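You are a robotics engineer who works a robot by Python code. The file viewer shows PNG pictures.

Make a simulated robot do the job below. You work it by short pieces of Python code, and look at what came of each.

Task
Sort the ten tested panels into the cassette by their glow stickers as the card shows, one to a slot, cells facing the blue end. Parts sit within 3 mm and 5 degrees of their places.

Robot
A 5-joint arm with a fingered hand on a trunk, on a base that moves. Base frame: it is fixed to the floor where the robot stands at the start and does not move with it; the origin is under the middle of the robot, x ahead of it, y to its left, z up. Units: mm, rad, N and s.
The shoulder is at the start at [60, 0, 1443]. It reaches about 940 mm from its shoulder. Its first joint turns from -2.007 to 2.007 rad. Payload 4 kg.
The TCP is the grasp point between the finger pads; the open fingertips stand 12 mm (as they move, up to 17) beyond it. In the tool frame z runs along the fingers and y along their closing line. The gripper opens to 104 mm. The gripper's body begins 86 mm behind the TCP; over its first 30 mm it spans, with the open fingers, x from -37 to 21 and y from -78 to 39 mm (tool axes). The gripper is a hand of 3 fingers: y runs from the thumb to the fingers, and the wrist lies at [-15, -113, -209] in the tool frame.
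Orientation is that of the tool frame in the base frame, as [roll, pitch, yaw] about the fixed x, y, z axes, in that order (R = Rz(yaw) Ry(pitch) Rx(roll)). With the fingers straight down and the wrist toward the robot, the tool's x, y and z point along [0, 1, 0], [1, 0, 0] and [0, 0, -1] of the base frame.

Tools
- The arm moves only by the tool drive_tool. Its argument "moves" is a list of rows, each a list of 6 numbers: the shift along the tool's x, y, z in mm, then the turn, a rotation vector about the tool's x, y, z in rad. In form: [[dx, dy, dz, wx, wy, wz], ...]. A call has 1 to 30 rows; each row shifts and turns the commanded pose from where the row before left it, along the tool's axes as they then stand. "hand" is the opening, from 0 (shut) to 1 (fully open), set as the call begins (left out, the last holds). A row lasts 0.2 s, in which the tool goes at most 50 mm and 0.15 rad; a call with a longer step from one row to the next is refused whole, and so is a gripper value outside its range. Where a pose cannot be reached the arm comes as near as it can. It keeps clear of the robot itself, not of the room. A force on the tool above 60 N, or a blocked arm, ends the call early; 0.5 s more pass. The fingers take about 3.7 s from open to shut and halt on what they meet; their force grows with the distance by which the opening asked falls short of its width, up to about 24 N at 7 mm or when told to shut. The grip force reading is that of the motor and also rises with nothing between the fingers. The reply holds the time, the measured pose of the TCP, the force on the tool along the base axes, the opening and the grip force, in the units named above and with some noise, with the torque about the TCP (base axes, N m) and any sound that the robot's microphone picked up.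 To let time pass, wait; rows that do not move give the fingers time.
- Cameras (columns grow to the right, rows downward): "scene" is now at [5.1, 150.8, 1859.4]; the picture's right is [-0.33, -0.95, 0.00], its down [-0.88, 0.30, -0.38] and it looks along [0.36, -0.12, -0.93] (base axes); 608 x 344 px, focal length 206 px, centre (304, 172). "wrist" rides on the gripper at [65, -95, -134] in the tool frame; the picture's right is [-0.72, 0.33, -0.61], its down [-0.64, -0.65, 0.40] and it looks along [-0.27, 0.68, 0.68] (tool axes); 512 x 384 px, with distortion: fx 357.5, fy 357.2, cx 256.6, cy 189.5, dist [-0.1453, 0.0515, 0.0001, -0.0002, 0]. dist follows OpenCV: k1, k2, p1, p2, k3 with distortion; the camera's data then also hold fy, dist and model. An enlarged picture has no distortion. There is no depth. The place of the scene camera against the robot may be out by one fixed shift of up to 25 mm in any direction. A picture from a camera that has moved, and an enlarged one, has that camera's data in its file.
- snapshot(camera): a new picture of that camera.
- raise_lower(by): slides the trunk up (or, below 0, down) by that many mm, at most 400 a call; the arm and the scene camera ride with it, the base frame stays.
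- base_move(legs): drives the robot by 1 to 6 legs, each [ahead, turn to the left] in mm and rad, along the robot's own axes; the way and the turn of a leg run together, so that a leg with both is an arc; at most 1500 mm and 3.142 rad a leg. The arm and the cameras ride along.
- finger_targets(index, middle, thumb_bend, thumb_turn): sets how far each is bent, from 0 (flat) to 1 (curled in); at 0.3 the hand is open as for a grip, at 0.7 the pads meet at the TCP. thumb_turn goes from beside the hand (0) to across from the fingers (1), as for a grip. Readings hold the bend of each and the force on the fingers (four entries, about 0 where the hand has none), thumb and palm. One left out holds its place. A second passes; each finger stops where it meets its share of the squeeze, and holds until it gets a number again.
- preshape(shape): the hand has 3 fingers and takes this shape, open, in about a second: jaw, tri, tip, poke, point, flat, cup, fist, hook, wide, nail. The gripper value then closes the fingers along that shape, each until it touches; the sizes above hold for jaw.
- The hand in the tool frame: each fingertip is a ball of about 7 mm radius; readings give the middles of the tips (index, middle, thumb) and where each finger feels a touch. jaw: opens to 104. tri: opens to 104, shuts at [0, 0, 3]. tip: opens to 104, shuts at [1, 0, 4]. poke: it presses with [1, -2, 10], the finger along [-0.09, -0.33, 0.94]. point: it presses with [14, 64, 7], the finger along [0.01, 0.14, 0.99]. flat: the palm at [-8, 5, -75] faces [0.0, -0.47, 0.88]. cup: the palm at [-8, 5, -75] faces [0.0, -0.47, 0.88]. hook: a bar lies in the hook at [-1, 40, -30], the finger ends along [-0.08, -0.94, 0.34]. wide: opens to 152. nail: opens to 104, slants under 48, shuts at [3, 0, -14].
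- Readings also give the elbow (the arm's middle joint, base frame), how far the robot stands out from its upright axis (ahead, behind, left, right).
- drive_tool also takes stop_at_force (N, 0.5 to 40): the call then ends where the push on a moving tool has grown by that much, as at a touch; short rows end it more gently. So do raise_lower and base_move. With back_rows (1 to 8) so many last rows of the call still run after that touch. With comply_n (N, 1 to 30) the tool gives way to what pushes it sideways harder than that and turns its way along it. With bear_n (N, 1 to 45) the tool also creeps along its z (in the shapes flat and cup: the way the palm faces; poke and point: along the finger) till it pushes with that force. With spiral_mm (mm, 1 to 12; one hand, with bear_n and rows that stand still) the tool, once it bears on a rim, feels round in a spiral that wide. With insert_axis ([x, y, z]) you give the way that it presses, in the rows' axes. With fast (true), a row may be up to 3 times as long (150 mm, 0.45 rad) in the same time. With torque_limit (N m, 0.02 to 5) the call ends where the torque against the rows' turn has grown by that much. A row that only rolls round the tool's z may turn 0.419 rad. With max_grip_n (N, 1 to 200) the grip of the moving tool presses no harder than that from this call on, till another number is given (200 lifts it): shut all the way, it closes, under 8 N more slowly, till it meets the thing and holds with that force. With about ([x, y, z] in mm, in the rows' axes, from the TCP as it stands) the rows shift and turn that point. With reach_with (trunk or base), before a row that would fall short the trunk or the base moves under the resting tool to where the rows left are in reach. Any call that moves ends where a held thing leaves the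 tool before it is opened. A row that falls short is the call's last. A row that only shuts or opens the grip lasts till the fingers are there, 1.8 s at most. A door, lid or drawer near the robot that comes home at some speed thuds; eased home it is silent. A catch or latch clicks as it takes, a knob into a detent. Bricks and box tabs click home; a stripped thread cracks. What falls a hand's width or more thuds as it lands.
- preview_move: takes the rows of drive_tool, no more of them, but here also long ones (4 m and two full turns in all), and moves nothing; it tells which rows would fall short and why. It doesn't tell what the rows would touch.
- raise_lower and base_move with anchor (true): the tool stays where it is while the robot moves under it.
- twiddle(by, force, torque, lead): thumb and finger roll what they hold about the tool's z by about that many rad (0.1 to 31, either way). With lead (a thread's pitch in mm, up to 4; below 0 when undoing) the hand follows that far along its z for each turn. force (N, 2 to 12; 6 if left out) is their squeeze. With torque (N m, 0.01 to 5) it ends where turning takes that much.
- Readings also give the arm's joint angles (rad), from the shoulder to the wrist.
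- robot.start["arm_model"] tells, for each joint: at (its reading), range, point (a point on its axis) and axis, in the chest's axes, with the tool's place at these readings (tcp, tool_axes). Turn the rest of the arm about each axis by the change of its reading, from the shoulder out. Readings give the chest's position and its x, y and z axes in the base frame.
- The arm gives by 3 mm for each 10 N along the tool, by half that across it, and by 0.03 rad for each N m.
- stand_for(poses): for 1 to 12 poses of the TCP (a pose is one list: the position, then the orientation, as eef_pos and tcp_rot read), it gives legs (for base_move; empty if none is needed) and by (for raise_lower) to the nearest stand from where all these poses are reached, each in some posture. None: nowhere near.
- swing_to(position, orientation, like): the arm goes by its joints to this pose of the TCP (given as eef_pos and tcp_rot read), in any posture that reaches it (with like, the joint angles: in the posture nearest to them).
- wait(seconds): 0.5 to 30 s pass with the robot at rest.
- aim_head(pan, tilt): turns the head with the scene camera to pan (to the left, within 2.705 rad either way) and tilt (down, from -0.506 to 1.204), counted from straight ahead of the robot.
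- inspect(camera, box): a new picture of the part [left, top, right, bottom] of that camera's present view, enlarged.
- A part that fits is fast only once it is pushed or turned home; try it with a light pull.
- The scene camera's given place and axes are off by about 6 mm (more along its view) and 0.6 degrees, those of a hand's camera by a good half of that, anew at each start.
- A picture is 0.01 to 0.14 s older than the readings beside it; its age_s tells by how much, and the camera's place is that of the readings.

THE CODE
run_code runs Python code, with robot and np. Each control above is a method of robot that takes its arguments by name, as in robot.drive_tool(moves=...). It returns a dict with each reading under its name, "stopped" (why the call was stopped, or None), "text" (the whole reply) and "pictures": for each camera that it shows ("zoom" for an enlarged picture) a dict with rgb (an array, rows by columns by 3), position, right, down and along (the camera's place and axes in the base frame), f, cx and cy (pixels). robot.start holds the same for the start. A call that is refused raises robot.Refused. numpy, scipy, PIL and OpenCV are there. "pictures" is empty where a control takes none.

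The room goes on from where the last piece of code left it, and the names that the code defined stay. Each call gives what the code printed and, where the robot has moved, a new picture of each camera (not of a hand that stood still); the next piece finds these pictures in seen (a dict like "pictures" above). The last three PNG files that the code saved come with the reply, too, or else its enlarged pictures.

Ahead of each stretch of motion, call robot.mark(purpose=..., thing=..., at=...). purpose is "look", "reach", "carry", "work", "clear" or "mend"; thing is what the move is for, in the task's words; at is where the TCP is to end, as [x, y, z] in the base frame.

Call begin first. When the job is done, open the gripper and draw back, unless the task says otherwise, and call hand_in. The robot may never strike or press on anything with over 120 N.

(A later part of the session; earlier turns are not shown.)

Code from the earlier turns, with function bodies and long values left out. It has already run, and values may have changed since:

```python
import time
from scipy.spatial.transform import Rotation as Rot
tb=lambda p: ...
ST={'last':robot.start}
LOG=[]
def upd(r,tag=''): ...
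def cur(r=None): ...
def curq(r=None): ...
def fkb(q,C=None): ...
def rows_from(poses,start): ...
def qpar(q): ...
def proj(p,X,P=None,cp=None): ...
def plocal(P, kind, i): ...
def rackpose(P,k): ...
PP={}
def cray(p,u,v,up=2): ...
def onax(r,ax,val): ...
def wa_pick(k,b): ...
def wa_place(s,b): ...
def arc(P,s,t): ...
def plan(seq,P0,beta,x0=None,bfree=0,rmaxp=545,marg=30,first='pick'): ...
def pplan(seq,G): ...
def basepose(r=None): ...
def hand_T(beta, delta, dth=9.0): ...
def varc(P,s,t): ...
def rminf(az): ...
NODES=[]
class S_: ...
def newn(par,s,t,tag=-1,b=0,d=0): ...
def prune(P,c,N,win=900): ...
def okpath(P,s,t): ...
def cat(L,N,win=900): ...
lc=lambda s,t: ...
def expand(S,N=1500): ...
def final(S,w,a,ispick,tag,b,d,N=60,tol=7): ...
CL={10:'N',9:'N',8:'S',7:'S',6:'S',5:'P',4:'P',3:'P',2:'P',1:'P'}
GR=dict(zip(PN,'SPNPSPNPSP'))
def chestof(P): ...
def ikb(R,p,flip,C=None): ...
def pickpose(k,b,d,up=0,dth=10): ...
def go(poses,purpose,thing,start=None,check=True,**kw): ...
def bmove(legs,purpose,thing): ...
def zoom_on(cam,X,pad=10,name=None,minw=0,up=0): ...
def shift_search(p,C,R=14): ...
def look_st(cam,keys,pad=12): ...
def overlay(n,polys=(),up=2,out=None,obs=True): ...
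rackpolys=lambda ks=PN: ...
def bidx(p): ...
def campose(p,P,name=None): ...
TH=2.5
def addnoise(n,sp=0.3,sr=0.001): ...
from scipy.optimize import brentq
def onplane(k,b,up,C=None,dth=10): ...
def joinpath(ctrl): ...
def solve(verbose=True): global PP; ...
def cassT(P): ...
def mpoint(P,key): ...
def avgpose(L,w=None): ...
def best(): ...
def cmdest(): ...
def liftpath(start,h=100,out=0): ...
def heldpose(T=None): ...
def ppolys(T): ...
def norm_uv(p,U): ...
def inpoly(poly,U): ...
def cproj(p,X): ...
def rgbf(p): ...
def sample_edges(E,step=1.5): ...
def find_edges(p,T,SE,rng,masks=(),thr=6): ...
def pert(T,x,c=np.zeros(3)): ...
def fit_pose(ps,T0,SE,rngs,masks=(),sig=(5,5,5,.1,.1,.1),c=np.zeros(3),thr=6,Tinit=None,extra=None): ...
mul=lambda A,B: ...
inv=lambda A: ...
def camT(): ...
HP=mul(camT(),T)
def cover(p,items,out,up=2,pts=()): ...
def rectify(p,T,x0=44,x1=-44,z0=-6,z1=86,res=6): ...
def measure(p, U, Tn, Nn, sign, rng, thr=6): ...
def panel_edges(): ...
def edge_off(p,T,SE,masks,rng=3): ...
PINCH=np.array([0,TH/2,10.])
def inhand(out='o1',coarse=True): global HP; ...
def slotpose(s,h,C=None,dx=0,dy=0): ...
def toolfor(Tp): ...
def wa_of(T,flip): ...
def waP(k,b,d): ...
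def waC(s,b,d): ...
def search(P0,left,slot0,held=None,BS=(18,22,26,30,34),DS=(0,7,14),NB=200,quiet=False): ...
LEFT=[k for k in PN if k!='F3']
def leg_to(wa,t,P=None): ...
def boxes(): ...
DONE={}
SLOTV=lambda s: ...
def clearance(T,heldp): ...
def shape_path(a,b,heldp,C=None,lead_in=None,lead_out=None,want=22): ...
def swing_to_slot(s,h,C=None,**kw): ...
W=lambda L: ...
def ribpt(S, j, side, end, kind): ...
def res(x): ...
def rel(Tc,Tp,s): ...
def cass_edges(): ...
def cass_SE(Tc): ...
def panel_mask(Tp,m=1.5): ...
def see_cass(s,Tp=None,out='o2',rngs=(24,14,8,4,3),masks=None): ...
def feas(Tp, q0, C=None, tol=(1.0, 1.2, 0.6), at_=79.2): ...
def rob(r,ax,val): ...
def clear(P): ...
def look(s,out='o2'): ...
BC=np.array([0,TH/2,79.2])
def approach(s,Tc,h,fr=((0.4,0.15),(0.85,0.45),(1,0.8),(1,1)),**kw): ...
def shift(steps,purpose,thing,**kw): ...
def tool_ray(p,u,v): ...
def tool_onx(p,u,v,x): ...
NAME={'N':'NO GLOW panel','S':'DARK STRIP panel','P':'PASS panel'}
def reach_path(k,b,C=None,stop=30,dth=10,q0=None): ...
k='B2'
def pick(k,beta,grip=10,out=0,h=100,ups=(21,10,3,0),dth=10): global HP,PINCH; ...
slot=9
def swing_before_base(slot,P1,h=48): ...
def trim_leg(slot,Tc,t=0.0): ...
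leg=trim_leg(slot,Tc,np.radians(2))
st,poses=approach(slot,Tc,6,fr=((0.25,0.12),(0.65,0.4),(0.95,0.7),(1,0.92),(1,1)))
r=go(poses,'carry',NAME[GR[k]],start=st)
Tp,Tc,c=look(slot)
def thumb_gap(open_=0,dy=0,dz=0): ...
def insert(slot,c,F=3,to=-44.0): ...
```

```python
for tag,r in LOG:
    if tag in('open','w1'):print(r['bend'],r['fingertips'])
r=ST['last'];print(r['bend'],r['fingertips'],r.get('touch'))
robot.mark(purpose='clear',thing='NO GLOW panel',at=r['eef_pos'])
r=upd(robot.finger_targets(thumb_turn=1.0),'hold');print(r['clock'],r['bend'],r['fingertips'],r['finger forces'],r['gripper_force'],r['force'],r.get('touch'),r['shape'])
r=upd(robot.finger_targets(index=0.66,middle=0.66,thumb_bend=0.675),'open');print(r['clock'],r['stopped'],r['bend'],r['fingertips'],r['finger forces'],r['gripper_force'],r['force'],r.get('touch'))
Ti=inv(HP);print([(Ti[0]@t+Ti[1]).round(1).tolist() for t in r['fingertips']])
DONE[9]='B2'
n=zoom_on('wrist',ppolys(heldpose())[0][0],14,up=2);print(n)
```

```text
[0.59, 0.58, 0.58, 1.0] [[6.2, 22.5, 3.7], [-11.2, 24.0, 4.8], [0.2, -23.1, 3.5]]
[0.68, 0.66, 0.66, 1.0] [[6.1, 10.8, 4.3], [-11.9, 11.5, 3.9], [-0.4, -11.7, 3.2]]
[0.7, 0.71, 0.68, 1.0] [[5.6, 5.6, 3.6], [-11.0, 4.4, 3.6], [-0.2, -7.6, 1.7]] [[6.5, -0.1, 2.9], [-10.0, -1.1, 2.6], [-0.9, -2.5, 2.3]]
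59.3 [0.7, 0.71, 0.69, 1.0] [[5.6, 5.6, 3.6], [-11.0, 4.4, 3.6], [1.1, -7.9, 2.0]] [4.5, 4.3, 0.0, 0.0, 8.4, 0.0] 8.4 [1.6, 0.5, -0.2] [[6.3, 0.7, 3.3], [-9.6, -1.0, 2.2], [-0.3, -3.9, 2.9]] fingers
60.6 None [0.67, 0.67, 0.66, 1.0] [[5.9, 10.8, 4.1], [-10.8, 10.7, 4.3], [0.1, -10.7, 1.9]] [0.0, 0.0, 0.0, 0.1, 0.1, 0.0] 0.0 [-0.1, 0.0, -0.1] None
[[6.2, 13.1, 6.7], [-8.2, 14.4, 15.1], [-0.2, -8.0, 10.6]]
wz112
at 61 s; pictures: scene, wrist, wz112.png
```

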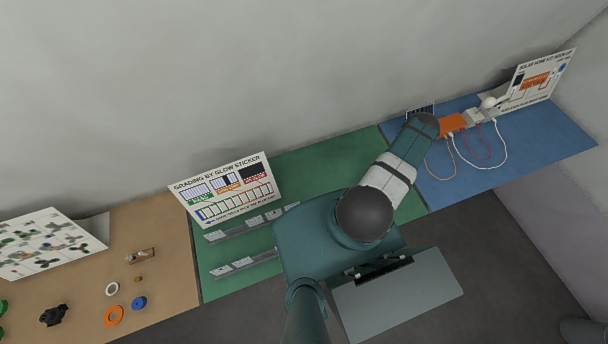

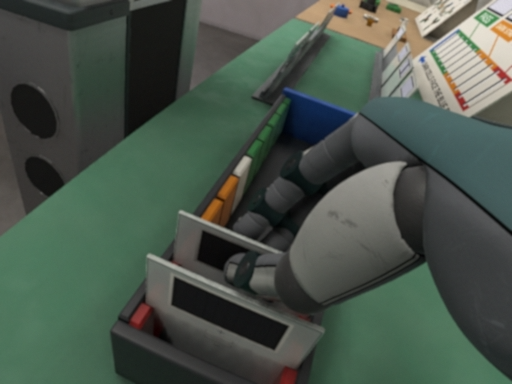

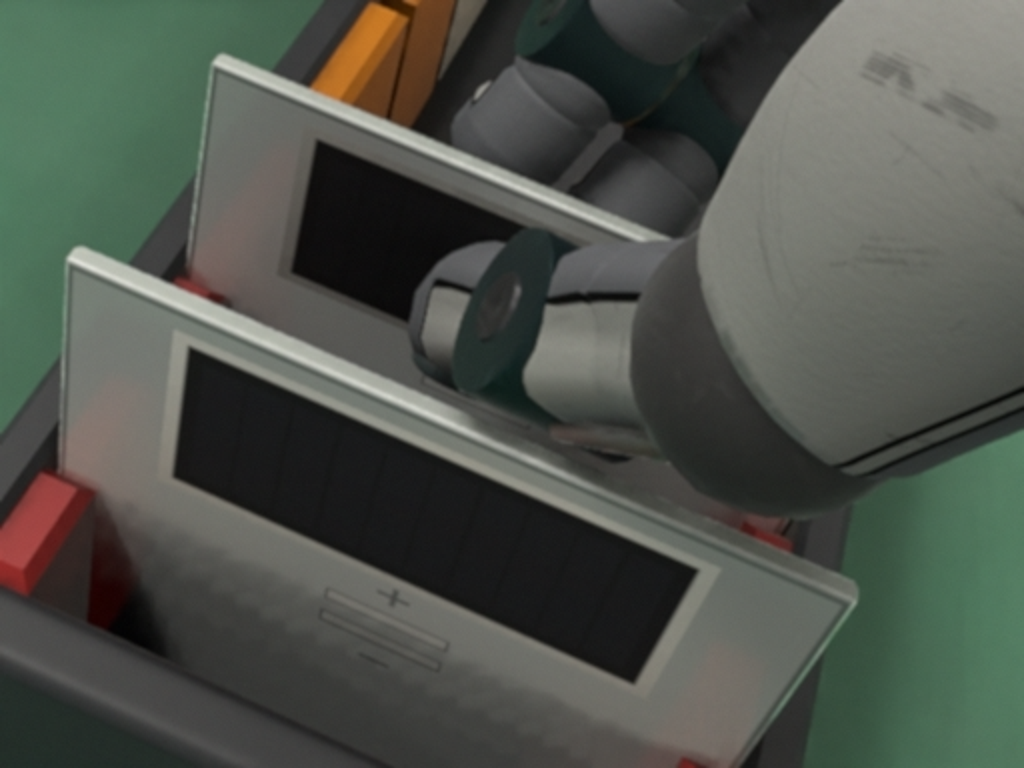

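```python
r=shift([(0,0.4,5),(0,1.5,18),(0,1.5,34),(0,1.5,44)],'clear','NO GLOW panel');print(r['shape'],r['fingertips'])
SETTLE=Rot.from_rotvec(np.radians([2.5,0,3.2])).as_matrix()
t0=time.time();PL=search(basepose(),LEFT,8,BS=(15,18,21,24,27,30,33),DS=(0,6,12));print(time.time()-t0)
```

```text
rows 4 stopped None err [-0.4  0.5  2.1] [-0.01  0.03  0.1 ] F [ 0.4  0.4 -0.4] open 9.9 
fingers [[6.0, 11.6, 3.2], [-10.7, 11.4, 4.3], [-0.3, -12.0, 3.3]]
cost 6789.110723140251
-1 leg -100 0 P 266 -45 -0 
-1 leg 50 -15 P 315 -52 -15 
B4 leg 63 15 P 378 -60 -0 b 27 d 6
8 leg 0 0 P 378 -60 -0 b 27 d 6
-1 leg -100 0 P 278 -60 -0 
F5 leg 0 0 P 278 -60 -0 b 21 d 12
-1 leg -100 75 P 204 -116 75 
7 leg 233 -75 P 376 15 -0 b 21 d 12
F1 leg -320 -20 P 63 72 -20 b 30 d 0
6 leg 314 20 P 370 16 -0 b 30 d 0
B3 leg 0 0 P 370 16 -0 b 30 d 12
5 leg 0 0 P 370 16 -0 b 30 d 12
-1 leg -200 60 P 204 -79 60 
B5 leg -295 25 P 115 -357 85 b 18 d 6
-1 leg 200 15 P 107 -158 100 
4 leg 475 -90 P 354 191 10 b 18 d 6
-1 leg -250 75 P 197 21 85 
-1 leg -200 0 P 178 -178 85 
F4 leg 0 0 P 178 -178 85 b 24 d 0
-1 leg 200 0 P 197 21 85 
3 leg 236 -75 P 345 182 10 b 24 d 0
B1 leg 0 0 P 345 182 10 b 27 d 0
2 leg 0 0 P 345 182 10 b 27 d 0
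F2 leg -51 5 P 295 171 15 b 30 d 0
-1 leg 50 0 P 344 184 15 
1 leg 0 0 P 344 184 15 b 30 d 0
113.72721934318542
at 62 s; pictures: scene, wrist
```

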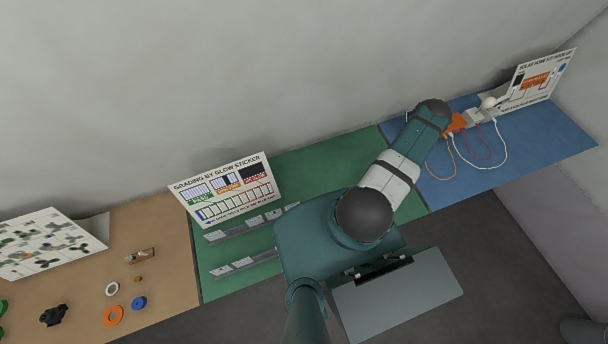

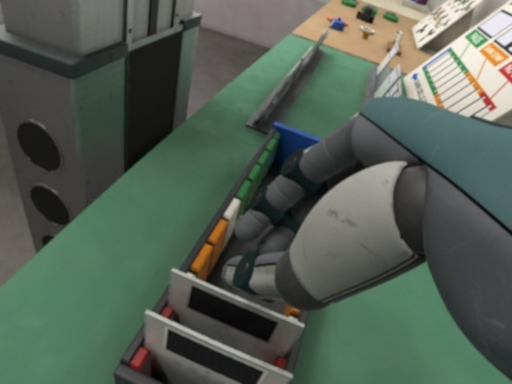

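```python
def options(k,slot,P=None,bs=(15,18,21,24,27,30,33),t=0):
    P=basepose() if P is None else np.array(P)
    for b in np.radians(bs):
        d=onplane(k,b,0,chestof(P))[0];q=qpar(ikb(*pickpose(k,b,d),False,chestof(P))[0]);leg=leg_to(waC(slot,b,d),t,P);Q=arc(P,*leg)
        print(k,slot,'beta %.0f delta %.1f r %.0f az %.0f leg %.0f -> %.0f %.0f clr %.0f'%(np.degrees(b),d,q[1],np.degrees(q[0]),leg[0],Q[0],Q[1],clear(Q).min()))
options('B4',8,bs=(22,24,26,28,30,32));options('B4',7,bs=(24,26,28,30));options('F5',8,[285,-45,0],bs=(15,18,21,24))
```

```text
B4 8 beta 22 delta -4.9 r 192 az 38 leg 38 -> 404 -46 clr 2
B4 8 beta 24 delta 10.1 r 196 az 40 leg 16 -> 382 -45 clr 24
B4 8 beta 26 delta 24.5 r 201 az 42 leg -5 -> 361 -45 clr 46
B4 8 beta 28 delta 38.2 r 205 az 44 leg -26 -> 340 -45 clr 67
B4 8 beta 30 delta 51.2 r 209 az 45 leg -46 -> 320 -45 clr 86
B4 8 beta 32 delta 63.5 r 213 az 46 leg -65 -> 301 -45 clr 105
B4 7 beta 24 delta 10.1 r 196 az 40 leg 33 -> 398 -46 clr 8
B4 7 beta 26 delta 24.5 r 201 az 42 leg 12 -> 378 -45 clr 28
B4 7 beta 28 delta 38.2 r 205 az 44 leg -7 -> 359 -45 clr 48
B4 7 beta 30 delta 51.2 r 209 az 45 leg -26 -> 340 -45 clr 67
F5 8 beta 15 delta -6.2 r 86 az 29 leg 146 -> 431 -45 clr -24
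F5 8 beta 18 delta 11.1 r 88 az 33 leg 118 -> 403 -45 clr 4
F5 8 beta 21 delta 27.5 r 91 az 36 leg 90 -> 375 -45 clr 32
F5 8 beta 24 delta 43.1 r 93 az 40 leg 64 -> 349 -45 clr 58
at 62 s; pictures: none, as the robot has not moved
```

```python
k='B4';slot=8;beta=np.radians(25.1)
poses=reach_path(k,beta);print([tb(p).round().tolist() for R,p in poses])
r=go(poses,'reach',NAME[GR[k]],start=best(),hand=0.2);print(r['shape'],r['fingertips'])
def peek(k):
    n=zoom_on('wrist',[mpoint(PP,(k,'f',i)) for i in range(4)]+[cur()[1]+cur()[0]@[0,40,0]],25);overlay(n,rackpolys(LEFT),out='o1',up=1)
peek(k)
```

```text
delta 18.1 q [-41.  83. 125. -59.  52.] [ 209. -327.]
rows 21 clear [24, 24, 30, 39, 36, 35, 36, 40, 44, 51, 60, 61, 46, 23, 21, 23, 27, 30, 26, 15, 3]
[[542.0, -298.0, 920.0], [548.0, -286.0, 920.0], [557.0, -269.0, 919.0], [567.0, -251.0, 918.0], [577.0, -234.0, 917.0], [587.0, -215.0, 916.0], [597.0, -196.0, 914.0], [608.0, -175.0, 913.0], [618.0, -152.0, 912.0], [629.0, -128.0, 910.0], [640.0, -102.0, 909.0], [650.0, -73.0, 908.0], [659.0, -42.0, 909.0], [667.0, -9.0, 910.0], [672.0, 25.0, 912.0], [674.0, 61.0, 916.0], [674.0, 97.0, 920.0], [669.0, 133.0, 924.0], [661.0, 167.0, 926.0], [651.0, 190.0, 921.0], [646.0, 193.0, 909.0]]
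rows 21 stopped None err [1.5 1.3 1.7] [ 0.11  0.07 -0.33] F [ 0.5  1.5 -0.1] open 19.6 
jaw [[5.6, 17.3, 3.6], [-11.4, 18.3, 4.4], [-0.9, -18.3, 3.1]]
at 67 s; pictures: scene, wrist, o1.png
```

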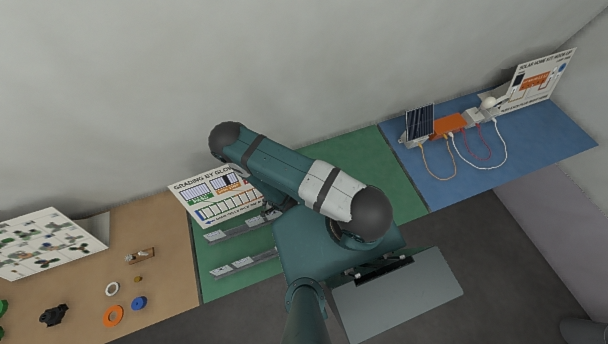

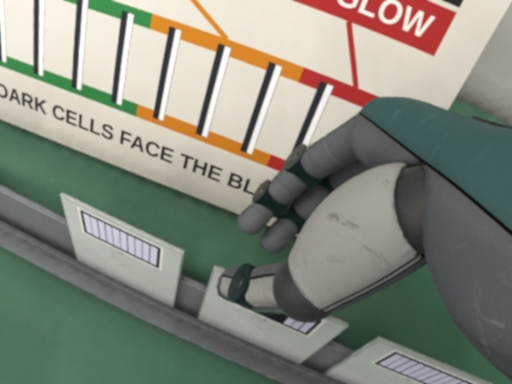

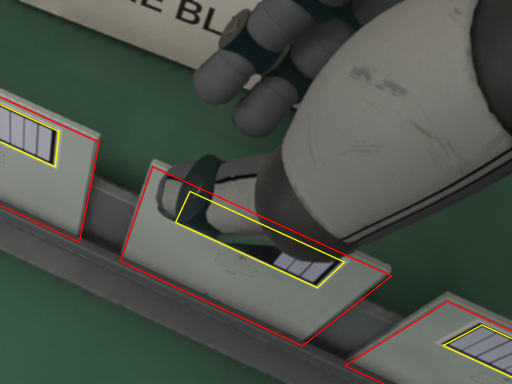

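```python
def hs(r): print(r['clock'],r['shape'],r['gripper_force'],r['finger forces'],r['bend'],r['fingertips'])
def pick(k,beta,grip=12,out=0,h=100,ups=(21,10,3,0),dth=9.5,freeze=True):
    global HP,PINCH
    nm=NAME[GR[k]];dl=onplane(k,beta,0,None,dth)[0]
    f=liftpath(onplane(k,beta,0,None,dth)[1],h,out);ts=(0.04,0.13,0.28,0.5,0.75,0.92,1);dn=[onplane(k,beta,u,None,dth)[1] for u in ups]
    t=robot.preview_move(moves=rows_from(dn+[f(t) for t in ts],best()))['text']
    if 'every row' not in t: raise Exception(t)
    r=go(dn,'reach',nm,start=best())
    r=upd(robot.drive_tool(moves=[[0]*6],hand=0,max_grip_n=grip),'grip');hs(r)
    if freeze: r=upd(robot.finger_targets(thumb_turn=1.0),'hold');hs(r)
    if r['finger forces'][4]<4: raise Exception('weak grip')
    f=liftpath(best(),h,out);poses=[f(t) for t in ts]
    r=go(poses,'carry',nm,start=best());hs(r)
    HP=inv(hand_T(beta,dl,dth));HP=pert(HP,np.r_[0,-1,0,0.02,0,0.02],np.array([dl,1,dth]));ST['beta']=beta;ST['k']=k;LEFT.remove(k)
    PINCH=np.array([dl,TH/2,dth])
    T,_=inhand('o1');print('settle',np.degrees(Rot.from_matrix(HP[0]@hand_T(beta,0,10)[0]).as_rotvec()))
pick(k,beta);print(leg_to(wa_of(toolfor(slotpose(slot,0)),True),0.0))
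```

```text
rows 4 stopped None err [-0.4 -1.4  0. ] [-0.11  0.04 -0.  ] F [ 0.4 -0.9  0.8] open 19.6 
69.8 jaw 11.6 [7.1, 3.9, 0.0, 0.0, 10.8, 0.1] [0.7, 0.7, 0.7, 1.0] [[5.5, 7.3, 4.6], [-10.3, 7.6, 3.0], [0.8, -4.5, 2.7]]
70.7 fingers 9.7 [5.9, 4.2, 0.0, 0.0, 9.9, 0.0] [0.7, 0.7, 0.7, 1.0] [[5.5, 7.3, 4.6], [-12.3, 6.9, 4.0], [1.5, -5.4, 3.3]]
rows 7 stopped None err [ 1.5 -0.5  0.6] [-0.02  0.05  0.01] F [ 0.8 -0.1  0. ] open 0.0 
72.5 fingers 10.0 [6.5, 3.3, 0.1, 0.0, 9.8, 0.0] [0.7, 0.7, 0.7, 1.0] [[5.5, 7.3, 4.6], [-11.2, 7.1, 3.4], [1.5, -5.4, 3.3]]
inhand n 238 mad 0.07 tips [[22.7, 7.0, 8.2], [7.2, 8.1, 14.4], [17.8, -5.4, 9.6]] normal [-0.078  0.996  0.038] beta 26.3
settle [ 2.206 -1.115  4.466]
(np.float64(-4.84333220330902), 0.0)
at 73 s; pictures: scene, wrist, o1.png
```

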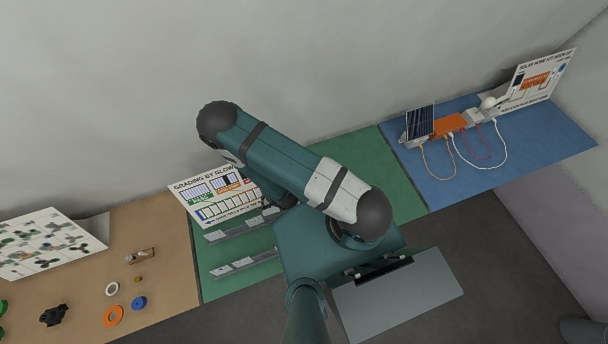

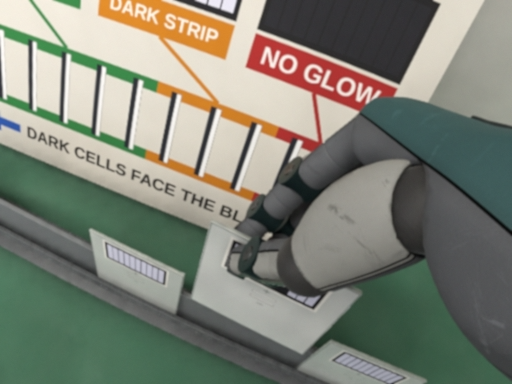

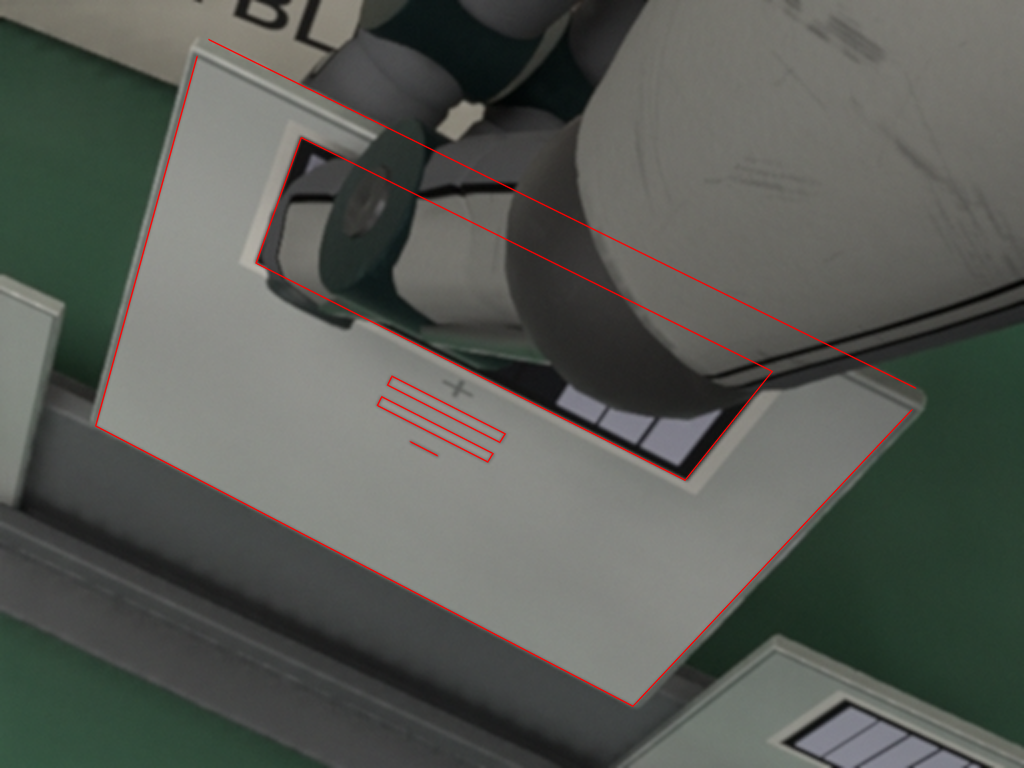

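```python
def swing_to_slot(s,h):
    q,lat=ikb(*toolfor(slotpose(s,h)),True);q,e=feas(slotpose(s,h),q);b=qpar(q);m=b.copy();m[2]+=50;print('lat %.1f'%lat,'q',np.degrees(q).round(),e)
    return shape_path(qpar(curq()),b,True,lead_out=m)
poses=swing_to_slot(slot,20)
r=go(poses,'carry',NAME[GR[k]],start=best());hs(r)
Tp,Tc,c=look(slot);st,poses=approach(slot,Tc,6);print(trim_leg(slot,Tc))
```

```text
lat -4.0 q [  60.   80.   95.   53. -145.] [ 0.33  -0.838 -0.475]
rows 20 clear [21, 22, 22, 22, 22, 42, 57, 59, 61, 62, 62, 61, 58, 51, 44, 38, 35, 31, 25, 12]
rows 20 stopped None err [ 2.3 -3.2 -1.6] [ 0.03 -0.14  0.44] F [ 0.5 -0.  -0.1] open 0.0 
77.2 fingers 9.9 [6.6, 3.1, 0.1, 0.1, 9.9, 0.1] [0.7, 0.7, 0.7, 1.0] [[5.5, 7.3, 4.6], [-11.0, 6.6, 3.1], [1.5, -5.4, 3.3]]
inhand n 249 mad 0.11 tips [[22.7, 6.9, 8.0], [7.3, 7.8, 14.0], [17.7, -5.4, 9.7]] normal [-0.099  0.994  0.046] beta 26.6
cass n [26, 24, 130] mad 0.22 x [-0.97 -0.25 -0.54] [ 1.1 -2.9  0. ]
bottom mid [ 3.58 -3.16 18.48] L [-36.4  -2.5  17.8] R [43.6 -3.9 19.2] top [ 2.2 -2.3 97.7] rot deg [-0.62 -1.02 -1.02]
residual tilt [ 0.55 -1.47 -0.88]
(np.float64(-9.267339914756866), 0.0)
at 77 s; pictures: scene, wrist, o2.png
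```

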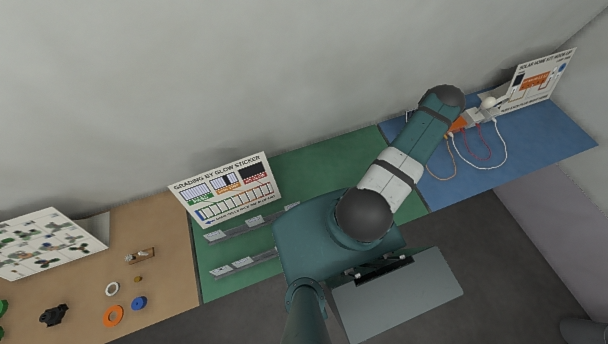

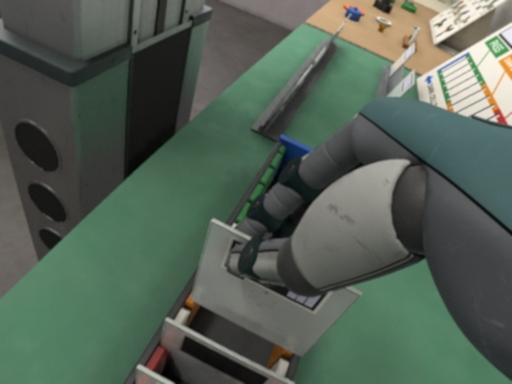

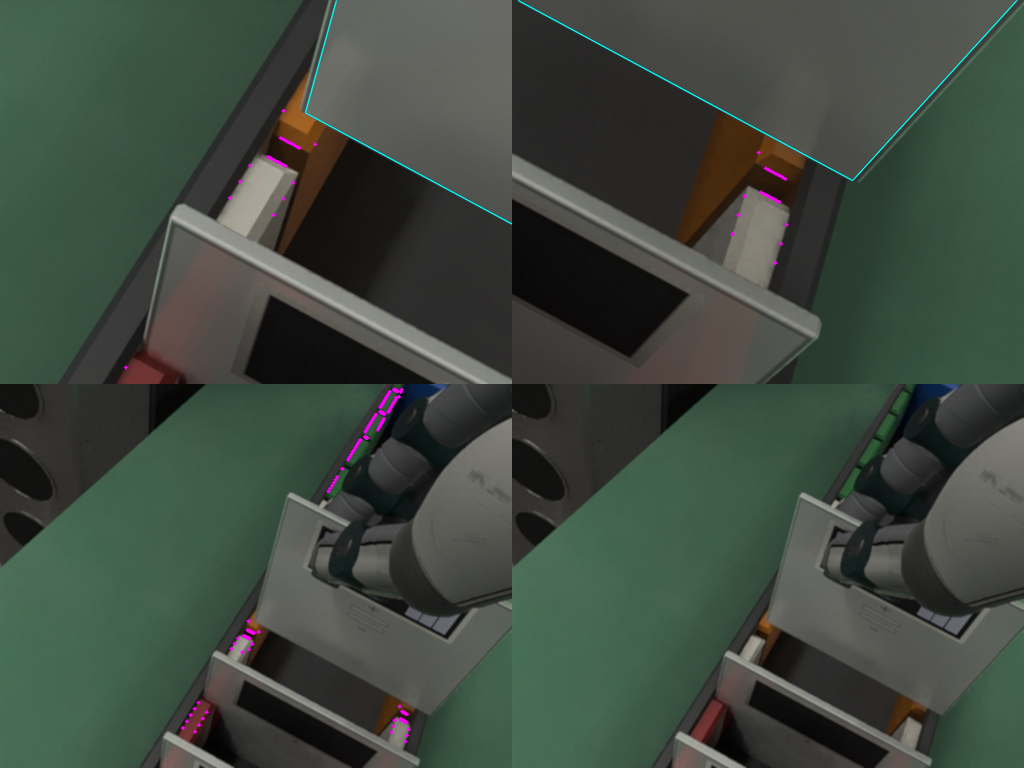

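```python
def insert(slot,Tp,Tc,F=3,to=-43.8):
    Dm=mul(inv(Tc),Tp);c=Dm[0]@BC+Dm[1]-[0,(5.5-slot)*30,0];dn=Dm[0][:,2]
    D=c[2]-to;zs=[z for z in (2.5,5,8,11,15,20,25,30,35,40,45,50) if z<D-3]+[D-1.5,D]
    r=shift([(-c[0]+dn[0]*max(0,z-c[2])/2,-c[1]-0.1+dn[1]*max(0,z-c[2])/2,-z) for z in zs],'carry',NAME[GR[ST['k']]],stop_at_force=F);hs(r)
    Tp=mul(inv(camT()),HP);Tc=see_cass(slot,Tp);return rel(Tc,Tp,slot)
st,poses=approach(slot,Tc,6,fr=((0.6,0.25),(1,0.7),(1,1)))
r=go(poses,'carry',NAME[GR[k]],start=st);hs(r)
Tp,Tc,c=look(slot);print(thumb_gap())
if abs(c[0])<1.3 and abs(c[1])<1.3: c2=insert(slot,Tp,Tc,to=-43)
```

```text
residual tilt [ 0.55 -1.47 -0.88]
rows 3 stopped None err [-0.6  0.4  1.9] [-0.24  0.23 -0.2 ] F [-0.4  0.3  0. ] open 0.0 
78.7 fingers 9.9 [6.7, 3.1, 0.0, 0.0, 9.8, 0.0] [0.7, 0.7, 0.7, 1.0] [[5.5, 7.3, 4.6], [-11.0, 6.6, 3.1], [1.5, -5.4, 3.3]]
inhand n 245 mad 0.12 tips [[22.7, 6.9, 8.1], [7.3, 7.8, 14.1], [17.6, -5.4, 9.8]] normal [-0.101  0.994  0.045] beta 26.6
cass n [21, 21, 102] mad 0.24 x [ 0.9  -1.92  0.18] [ 1.7 -2.7 -2. ]
bottom mid [-0.79  0.95  6.21] L [-40.8   1.8   5.3] R [39.2  0.1  7.1] top [-2.5  0.4 85.4] rot deg [ 0.41 -1.27 -1.15]
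1.6
rows 13 stopped stopped in row 11: the force on the tool changed by as much as was asked; the commanded pose now lies on the row's line, as far along as the tool got err [-1.7 -0.  14.7] [ 0.   -0.03  0.07] F [ 2.   0.2 -0.6] open 0.0 
81.4 fingers 9.9 [6.3, 3.7, 0.1, 0.0, 9.9, 0.0] [0.7, 0.7, 0.7, 1.0] [[5.5, 7.3, 4.6], [-11.0, 6.6, 3.1], [1.5, -5.4, 3.3]]
cass n [0, 0, 142] mad 0.27 x [-0.08 -1.86  1.73] [ 0.7  0.  -0.2]
bottom mid [ -0.78   1.58 -30.98] L [-40.8   2.4 -31.9] R [ 39.2   0.8 -30.1] top [-2.6  0.9 48.2] rot deg [ 0.51 -1.33 -1.15]
at 81 s; pictures: scene, wrist, o2.png
```

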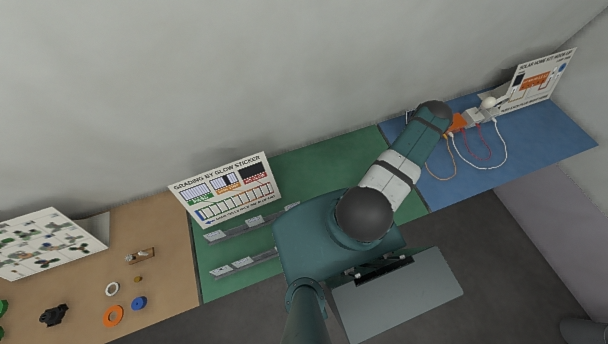

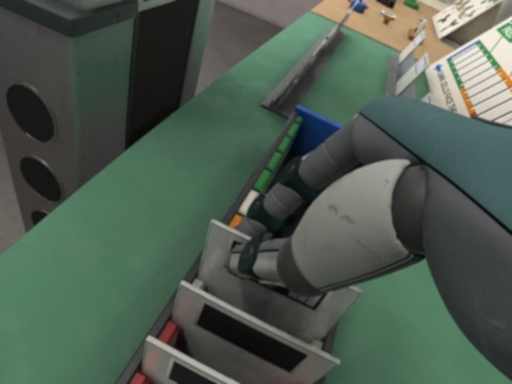

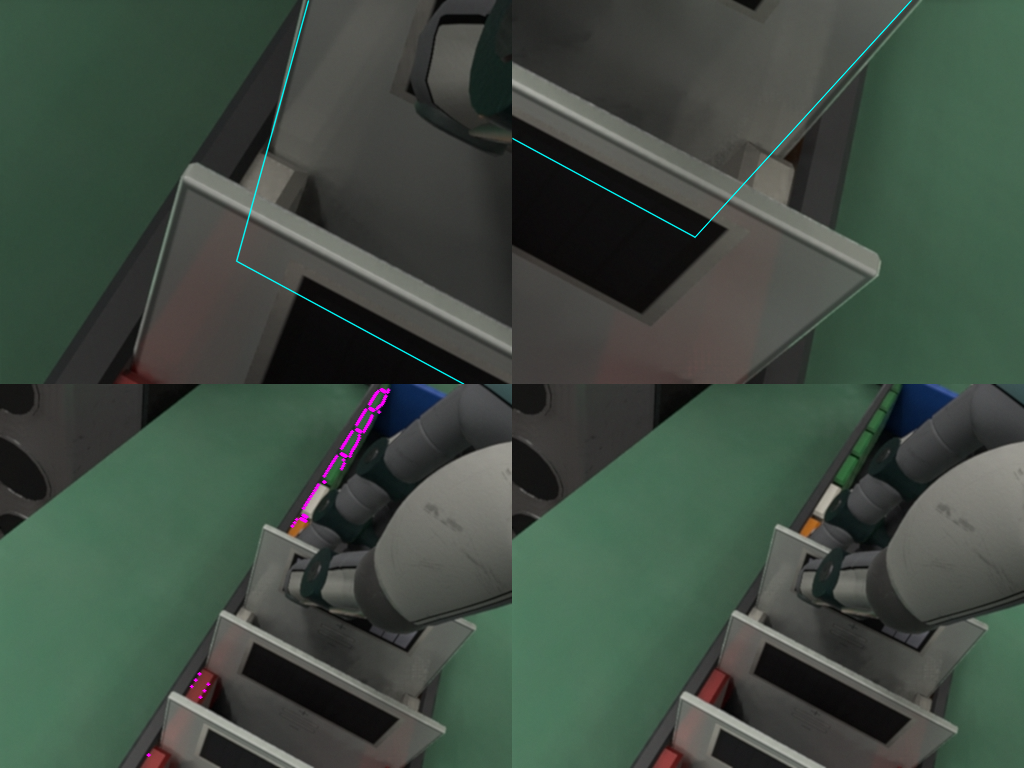

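```python
r=shift([(0.8,-0.6,-3),(1.3,-1,-7),(1.3,-1,-10.5),(1.3,-1,-12.3)],'carry',NAME[GR[k]],stop_at_force=4);hs(r)
Tp=mul(inv(camT()),HP);Tc=see_cass(slot,Tp,None);c2=rel(Tc,Tp,slot)
def release(slot):
    r=ST['last'];ty=r['fingertips'][2][1];tb_=float(np.clip(0.675+(ty+7.7)/150,0.66,0.695))
    robot.mark(purpose='clear',thing=NAME[GR[ST['k']]],at=r['eef_pos'])
    r=upd(robot.finger_targets(index=0.655,middle=0.655,thumb_bend=tb_),'open');hs(r);print(tb_,r['force'],r['stopped'])
    Ti=inv(HP);print([(Ti[0]@t+Ti[1]).round(1).tolist() for t in r['fingertips']]);DONE[slot]=ST['k']
    n=zoom_on('wrist',ppolys(heldpose())[0][0],20);overlay(n,out='o1',up=1)
    return max(r['finger forces'])<0.6
if c2[2]<-41.5: release(slot)
```

```text
rows 4 stopped None err [-0.9 -0.3  2.2] [-0.05  0.09  0.1 ] F [ 0.5  0.3 -0.8] open 0.0 
82.6 fingers 10.5 [6.1, 4.0, 0.1, 0.0, 9.9, 0.0] [0.7, 0.7, 0.7, 1.0] [[5.5, 7.3, 4.6], [-11.0, 6.6, 3.1], [1.5, -5.4, 3.3]]
cass n [0, 0, 169] mad 0.22 x [ 1.01 -3.11  0.82] [0.5 0.  0.3]
bottom mid [  0.16   0.95 -42.36] L [-39.8   1.7 -43.4] R [ 40.1   0.2 -41.4] top [-1.8  0.4 36.8] rot deg [ 0.41 -1.43 -1.06]
83.5 fingers 0.1 [0.0, 0.1, 0.0, 0.0, 0.0, 0.1] [0.65, 0.65, 0.69, 1.0] [[5.4, 14.0, 3.9], [-10.5, 14.1, 2.9], [-0.2, -9.3, 2.5]]
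0.6903333333333334 [0.4, 0.3, 0.2] None
[[22.8, 13.5, 6.9], [8.1, 15.2, 13.0], [15.5, -9.1, 10.1]]
at 84 s; pictures: scene, wrist, o1.png
```

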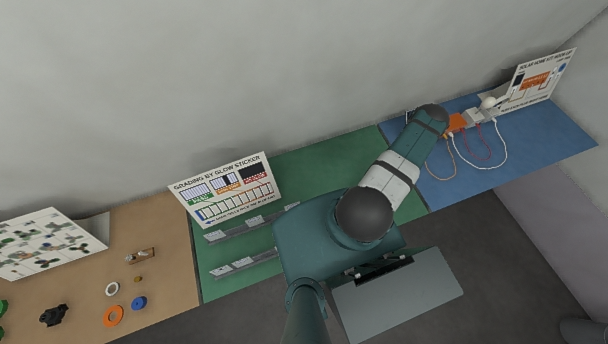

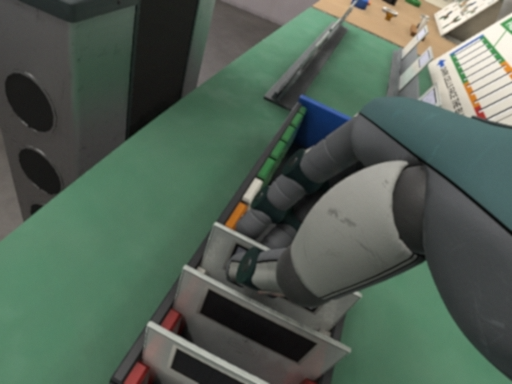

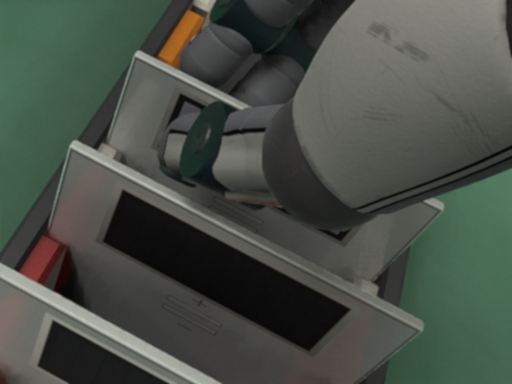

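```python
def withdraw(): return shift([(0,0.4,5),(0,1.5,18),(0,1.5,34),(0,1.5,44)],'clear',NAME[GR[ST['k']]])
r=withdraw()
SETTLE=Rot.from_rotvec(np.radians([2.6,-1.2,5.3])).as_matrix();PP['cv']-=0.6
def search(P0,left,slot0,held=None,BS=(18,22,26,30,34),DS=(0,7,14),NB=200):
    NODES.clear();S=S_(np.array([P0]),np.zeros(1),np.array([-1]))
    if held:
        E=expand(S);S=final(cat([S,E,expand(E)],1500),*held,False,slot0,0,0,N=200,tol=4);slot0-=1
    lay={frozenset(left):S}
    for sl in range(slot0,0,-1):
        nx={}
        for rem,S in lay.items():
            E=expand(S,2500);U=cat([S,E,expand(S_(E.P[:900],E.c[:900],E.i[:900]),3000)],3000)
            for k in rem:
                if GR[k]!=CL[sl]: continue
                for b in np.radians(BS):
                    for d in DS:
                        A=final(U,*waP(k,b,d),True,k,b,d,N=120,tol=4)
                        if not len(A.c): continue
                        A.c=A.c+0.25*(d-8)**2+0.8*(np.degrees(b)-24)**2
                        B=final(cat([A,expand(A,1500)],1500),*waC(sl,b,d),False,sl,b,d)
                        if len(B.c): nx.setdefault(rem-{k},[]).append(B)
        lay={k:cat(v,NB,600) for k,v in nx.items()}
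    S=list(lay.values())[0];i=S.i[0];out=[];print('cost',S.c[0])
    while i>=0:
        par,s,t,tag,b,d=NODES[i//100000];j=i%100000;out.append((s[j],t[j],tag,b,d));i=par[j]
    out=out[::-1];P=np.array(P0)
    for s,t,tag,b,d in out:
        P=arc(P,s,t);print(tag,'leg %.0f %.0f'%(s,np.degrees(t)),'P %.0f %.0f %.0f'%(P[0],P[1],np.degrees(P[2])),'clr %.0f'%clear(P).min(),'b %.0f d %.0f'%(np.degrees(b),d) if tag!=-1 else '')
    return out
t0=time.time();PL=search(basepose(),LEFT,7,BS=(16,19,22,25,28,31),DS=(0,7,14,21));print(time.time()-t0)
```

```text
rows 4 stopped None err [-0.4  0.6  2.3] [ 0.22 -0.12  0.26] F [-0.1 -0.3  0.1] open 8.8 
cost 4244.189578027428
F5 leg -87 0 P 279 -45 -0 clr 128 b 19 d 21
-1 leg 0 30 P 279 -45 30 clr 58 
7 leg 104 -30 P 378 -19 -0 clr 28 b 19 d 21
F1 leg -348 -20 P 37 43 -20 clr 305 b 31 d 7
6 leg 297 35 P 330 29 15 clr 43 b 31 d 7
F4 leg -26 10 P 305 20 25 clr 44 b 22 d 14
5 leg 75 -25 P 378 36 -0 clr 29 b 22 d 14
B3 leg 0 0 P 378 36 -0 clr 29 b 28 d 7
4 leg 0 0 P 378 36 -0 clr 29 b 28 d 7
-1 leg -200 60 P 212 -59 60 clr 63 
B5 leg -235 35 P 161 -285 95 clr 38 b 16 d 21
-1 leg 200 0 P 144 -86 95 clr 91 
3 leg 373 -80 P 342 195 15 clr 30 b 16 d 21
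F2 leg -61 5 P 284 176 20 clr 68 b 25 d 0
-1 leg 50 0 P 331 193 20 clr 30 
2 leg 0 0 P 331 193 20 clr 30 b 25 d 0
B1 leg 0 0 P 331 193 20 clr 30 b 25 d 14
1 leg 0 0 P 331 193 20 clr 30 b 25 d 14
181.5330514907837
at 85 s; pictures: scene, wrist
```

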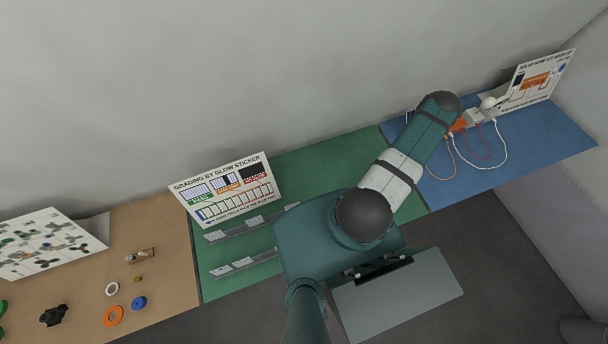

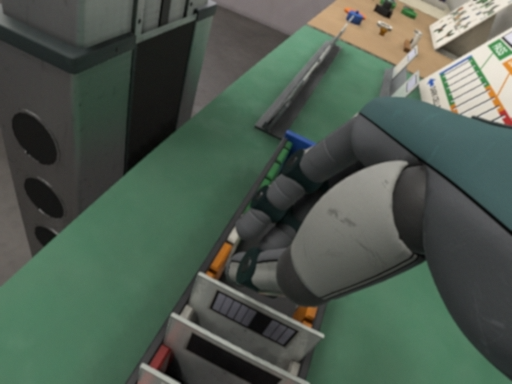

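```python
def base_clear(legs,q,heldp):
    P=basepose();o=[];b=[]
    for s,t in legs:
        for f in np.linspace(0,1,9): Q=arc(P,s*f,t*f);o.append(clearance(fkb(q,chestof(Q)),heldp));b.append(clear(Q).min())
        P=arc(P,s,t)
    print('base path: hand clearance %.0f, base clearance %.0f, end'%(min(o),min(b)),P[:2].round(),np.degrees(P[2]).round(1));return min(o),min(b),P
k='F5';slot=7
leg=leg_to(waP(k,np.radians(19),20),0.0);print(leg)
assert base_clear([leg],curq(),False)[0]>14
r=bmove([leg],'reach',NAME[GR[k]])
beta=brentq(lambda b:onplane(k,b,0)[0]-20,0.15,0.8);print(np.degrees(beta))
poses=reach_path(k,beta);print([tb(p).round().tolist() for R,p in poses])
r=go(poses,'reach',NAME[GR[k]],start=best(),hand=0.2);peek(k)
```

```text
(np.float64(-85.7126530884262), 0.0)
base path: hand clearance 28, base clearance 41, end [280. -45.] -0.2
base stopped None at [281.4 -45.5] -0.22 off [ 1.5 -0.6] 0.02 clock 86.3
19.269117061694153
delta 20.0 q [-35.  92. 135. -75.  43.] [ 104. -319.]
rows 20 clear [58, 60, 59, 54, 50, 46, 43, 40, 38, 37, 38, 39, 41, 30, 21, 25, 27, 26, 17, 3]
[[439.0, -270.0, 925.0], [442.0, -256.0, 924.0], [446.0, -236.0, 924.0], [450.0, -218.0, 923.0], [454.0, -200.0, 922.0], [458.0, -182.0, 922.0], [462.0, -164.0, 921.0], [466.0, -146.0, 920.0], [471.0, -127.0, 919.0], [475.0, -108.0, 919.0], [480.0, -87.0, 918.0], [485.0, -66.0, 918.0], [490.0, -44.0, 919.0], [494.0, -21.0, 920.0], [497.0, 3.0, 922.0], [498.0, 28.0, 925.0], [498.0, 53.0, 928.0], [495.0, 78.0, 929.0], [490.0, 93.0, 922.0], [486.0, 96.0, 909.0]]
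rows 20 stopped None err [-1.5  0.   1.6] [ 0.08 -0.02 -0.06] F [ 0.4 -0.2  0.4] open 19.6
at 91 s; pictures: scene, wrist, o1.png
```

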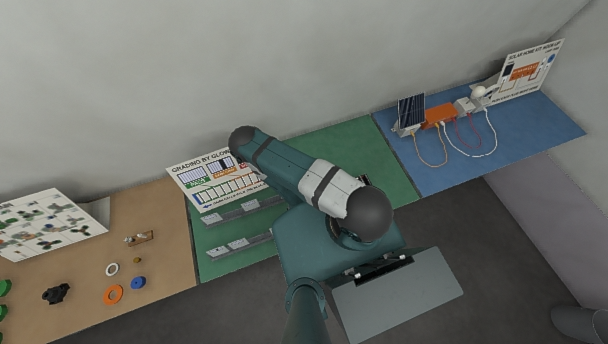

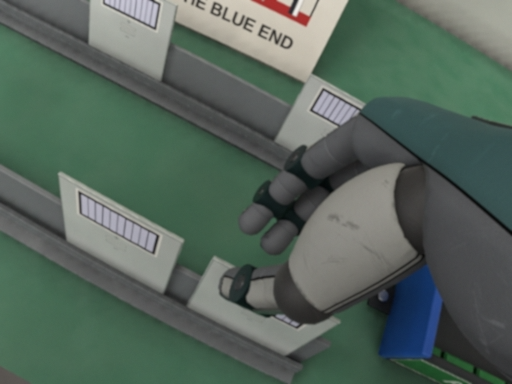

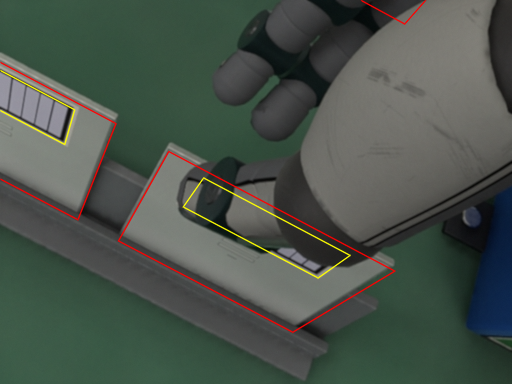

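```python
def lift_ok(k,beta,h,out,dth=9.5):
    f=liftpath(onplane(k,beta,0,None,dth)[1],h,out);ts=(0.04,0.13,0.28,0.5,0.75,0.92,1);dn=[onplane(k,beta,u,None,dth)[1] for u in (21,10,3,0)]
    return 'every row' in robot.preview_move(moves=rows_from(dn+[f(t) for t in ts],best()))['text']
res_={(h,o):lift_ok(k,beta,h,o) for h in (90,95,100) for o in (0,10,20)};print(res_)
assert res_[(95,10)]
pick(k,beta,h=92,out=15);print(leg_to(wa_of(toolfor(slotpose(slot,0)),True),0.0))
```

```text
{(90, 0): False, (90, 10): True, (90, 20): True, (95, 0): False, (95, 10): False, (95, 20): True, (100, 0): False, (100, 10): False, (100, 20): False}
Traceback (most recent call last):
  File "code70", line 6, in <module>
    assert res_[(95,10)]
           ~~~~^^^^^^^^^
AssertionError
at 91 s; pictures: scene, wrist
```

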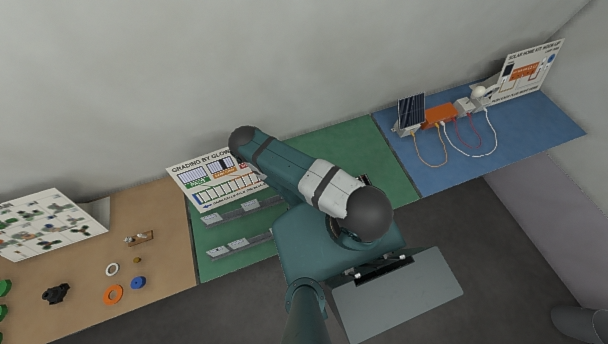

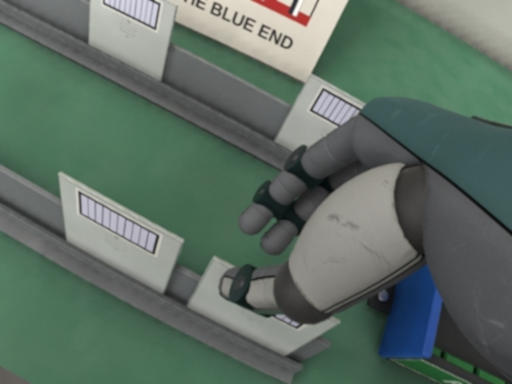

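```python
pick(k,beta,h=88,out=13)
def legs_for(slot,pre,t):
    P=basepose()
    for l in pre:P=arc(P,*l)
    return list(pre)+[leg_to(wa_of(toolfor(slotpose(slot,0)),True),t,P)]
for a_ in (0,15,25,35,45):
    L=legs_for(slot,[(0,np.radians(a_))],-np.radians(a_));print(a_,L);base_clear(L,curq(),True)
```

```text
rows 4 stopped None err [ 1.6  0.6 -0.9] [-0.03 -0.18  0.06] F [ 0.5 -0.  -0.3] open 19.6 
93.4 jaw 11.9 [5.7, 4.8, 0.0, 0.1, 10.2, 0.0] [0.71, 0.71, 0.69, 1.0] [[6.1, 4.0, 4.0], [-10.6, 3.7, 3.8], [-0.3, -7.5, 1.8]]
94.3 fingers 9.9 [5.9, 4.6, 0.0, 0.0, 10.2, 0.0] [0.71, 0.71, 0.69, 1.0] [[6.1, 4.0, 4.0], [-10.6, 3.7, 3.8], [0.1, -8.3, 3.1]]
rows 7 stopped None err [-0.1  0.  -1.3] [-0.01  0.01  0.01] F [-0.1  0.4 -0.6] open 0.0 
96.2 fingers 9.6 [6.4, 3.8, 0.0, 0.1, 9.9, 0.0] [0.71, 0.71, 0.69, 1.0] [[6.1, 4.0, 4.0], [-10.6, 3.7, 3.8], [0.1, -8.3, 3.1]]
inhand n 267 mad 0.08 tips [[26.1, 6.6, 9.2], [10.2, 7.0, 14.2], [19.8, -5.5, 10.7]] normal [-0.038  0.999  0.036] beta 18.2
settle [2.043 1.084 2.188]
0 [(0, np.float64(0.0)), (np.float64(128.44916290612238), np.float64(-0.0))]
base path: hand clearance 9, base clearance -3, end [409. -46.] -0.2
15 [(0, np.float64(0.2617993877991494)), (np.float64(123.06084591718862), np.float64(-0.2617993877991494))]
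base path: hand clearance 9, base clearance 4, end [403. -30.] -0.2
25 [(0, np.float64(0.4363323129985824)), (np.float64(121.22550947929201), np.float64(-0.4363323129985824))]
base path: hand clearance 9, base clearance 8, end [398. -20.] -0.2
35 [(0, np.float64(0.6108652381980153)), (np.float64(120.67201546801198), np.float64(-0.6108652381980153))]
base path: hand clearance 9, base clearance 12, end [394. -11.] -0.2
45 [(0, np.float64(0.7853981633974483)), (np.float64(121.36257755354181), np.float64(-0.7853981633974483))]
base path: hand clearance 9, base clearance 16, end [390.  -1.] -0.2
at 96 s; pictures: scene, wrist, o1.png
```

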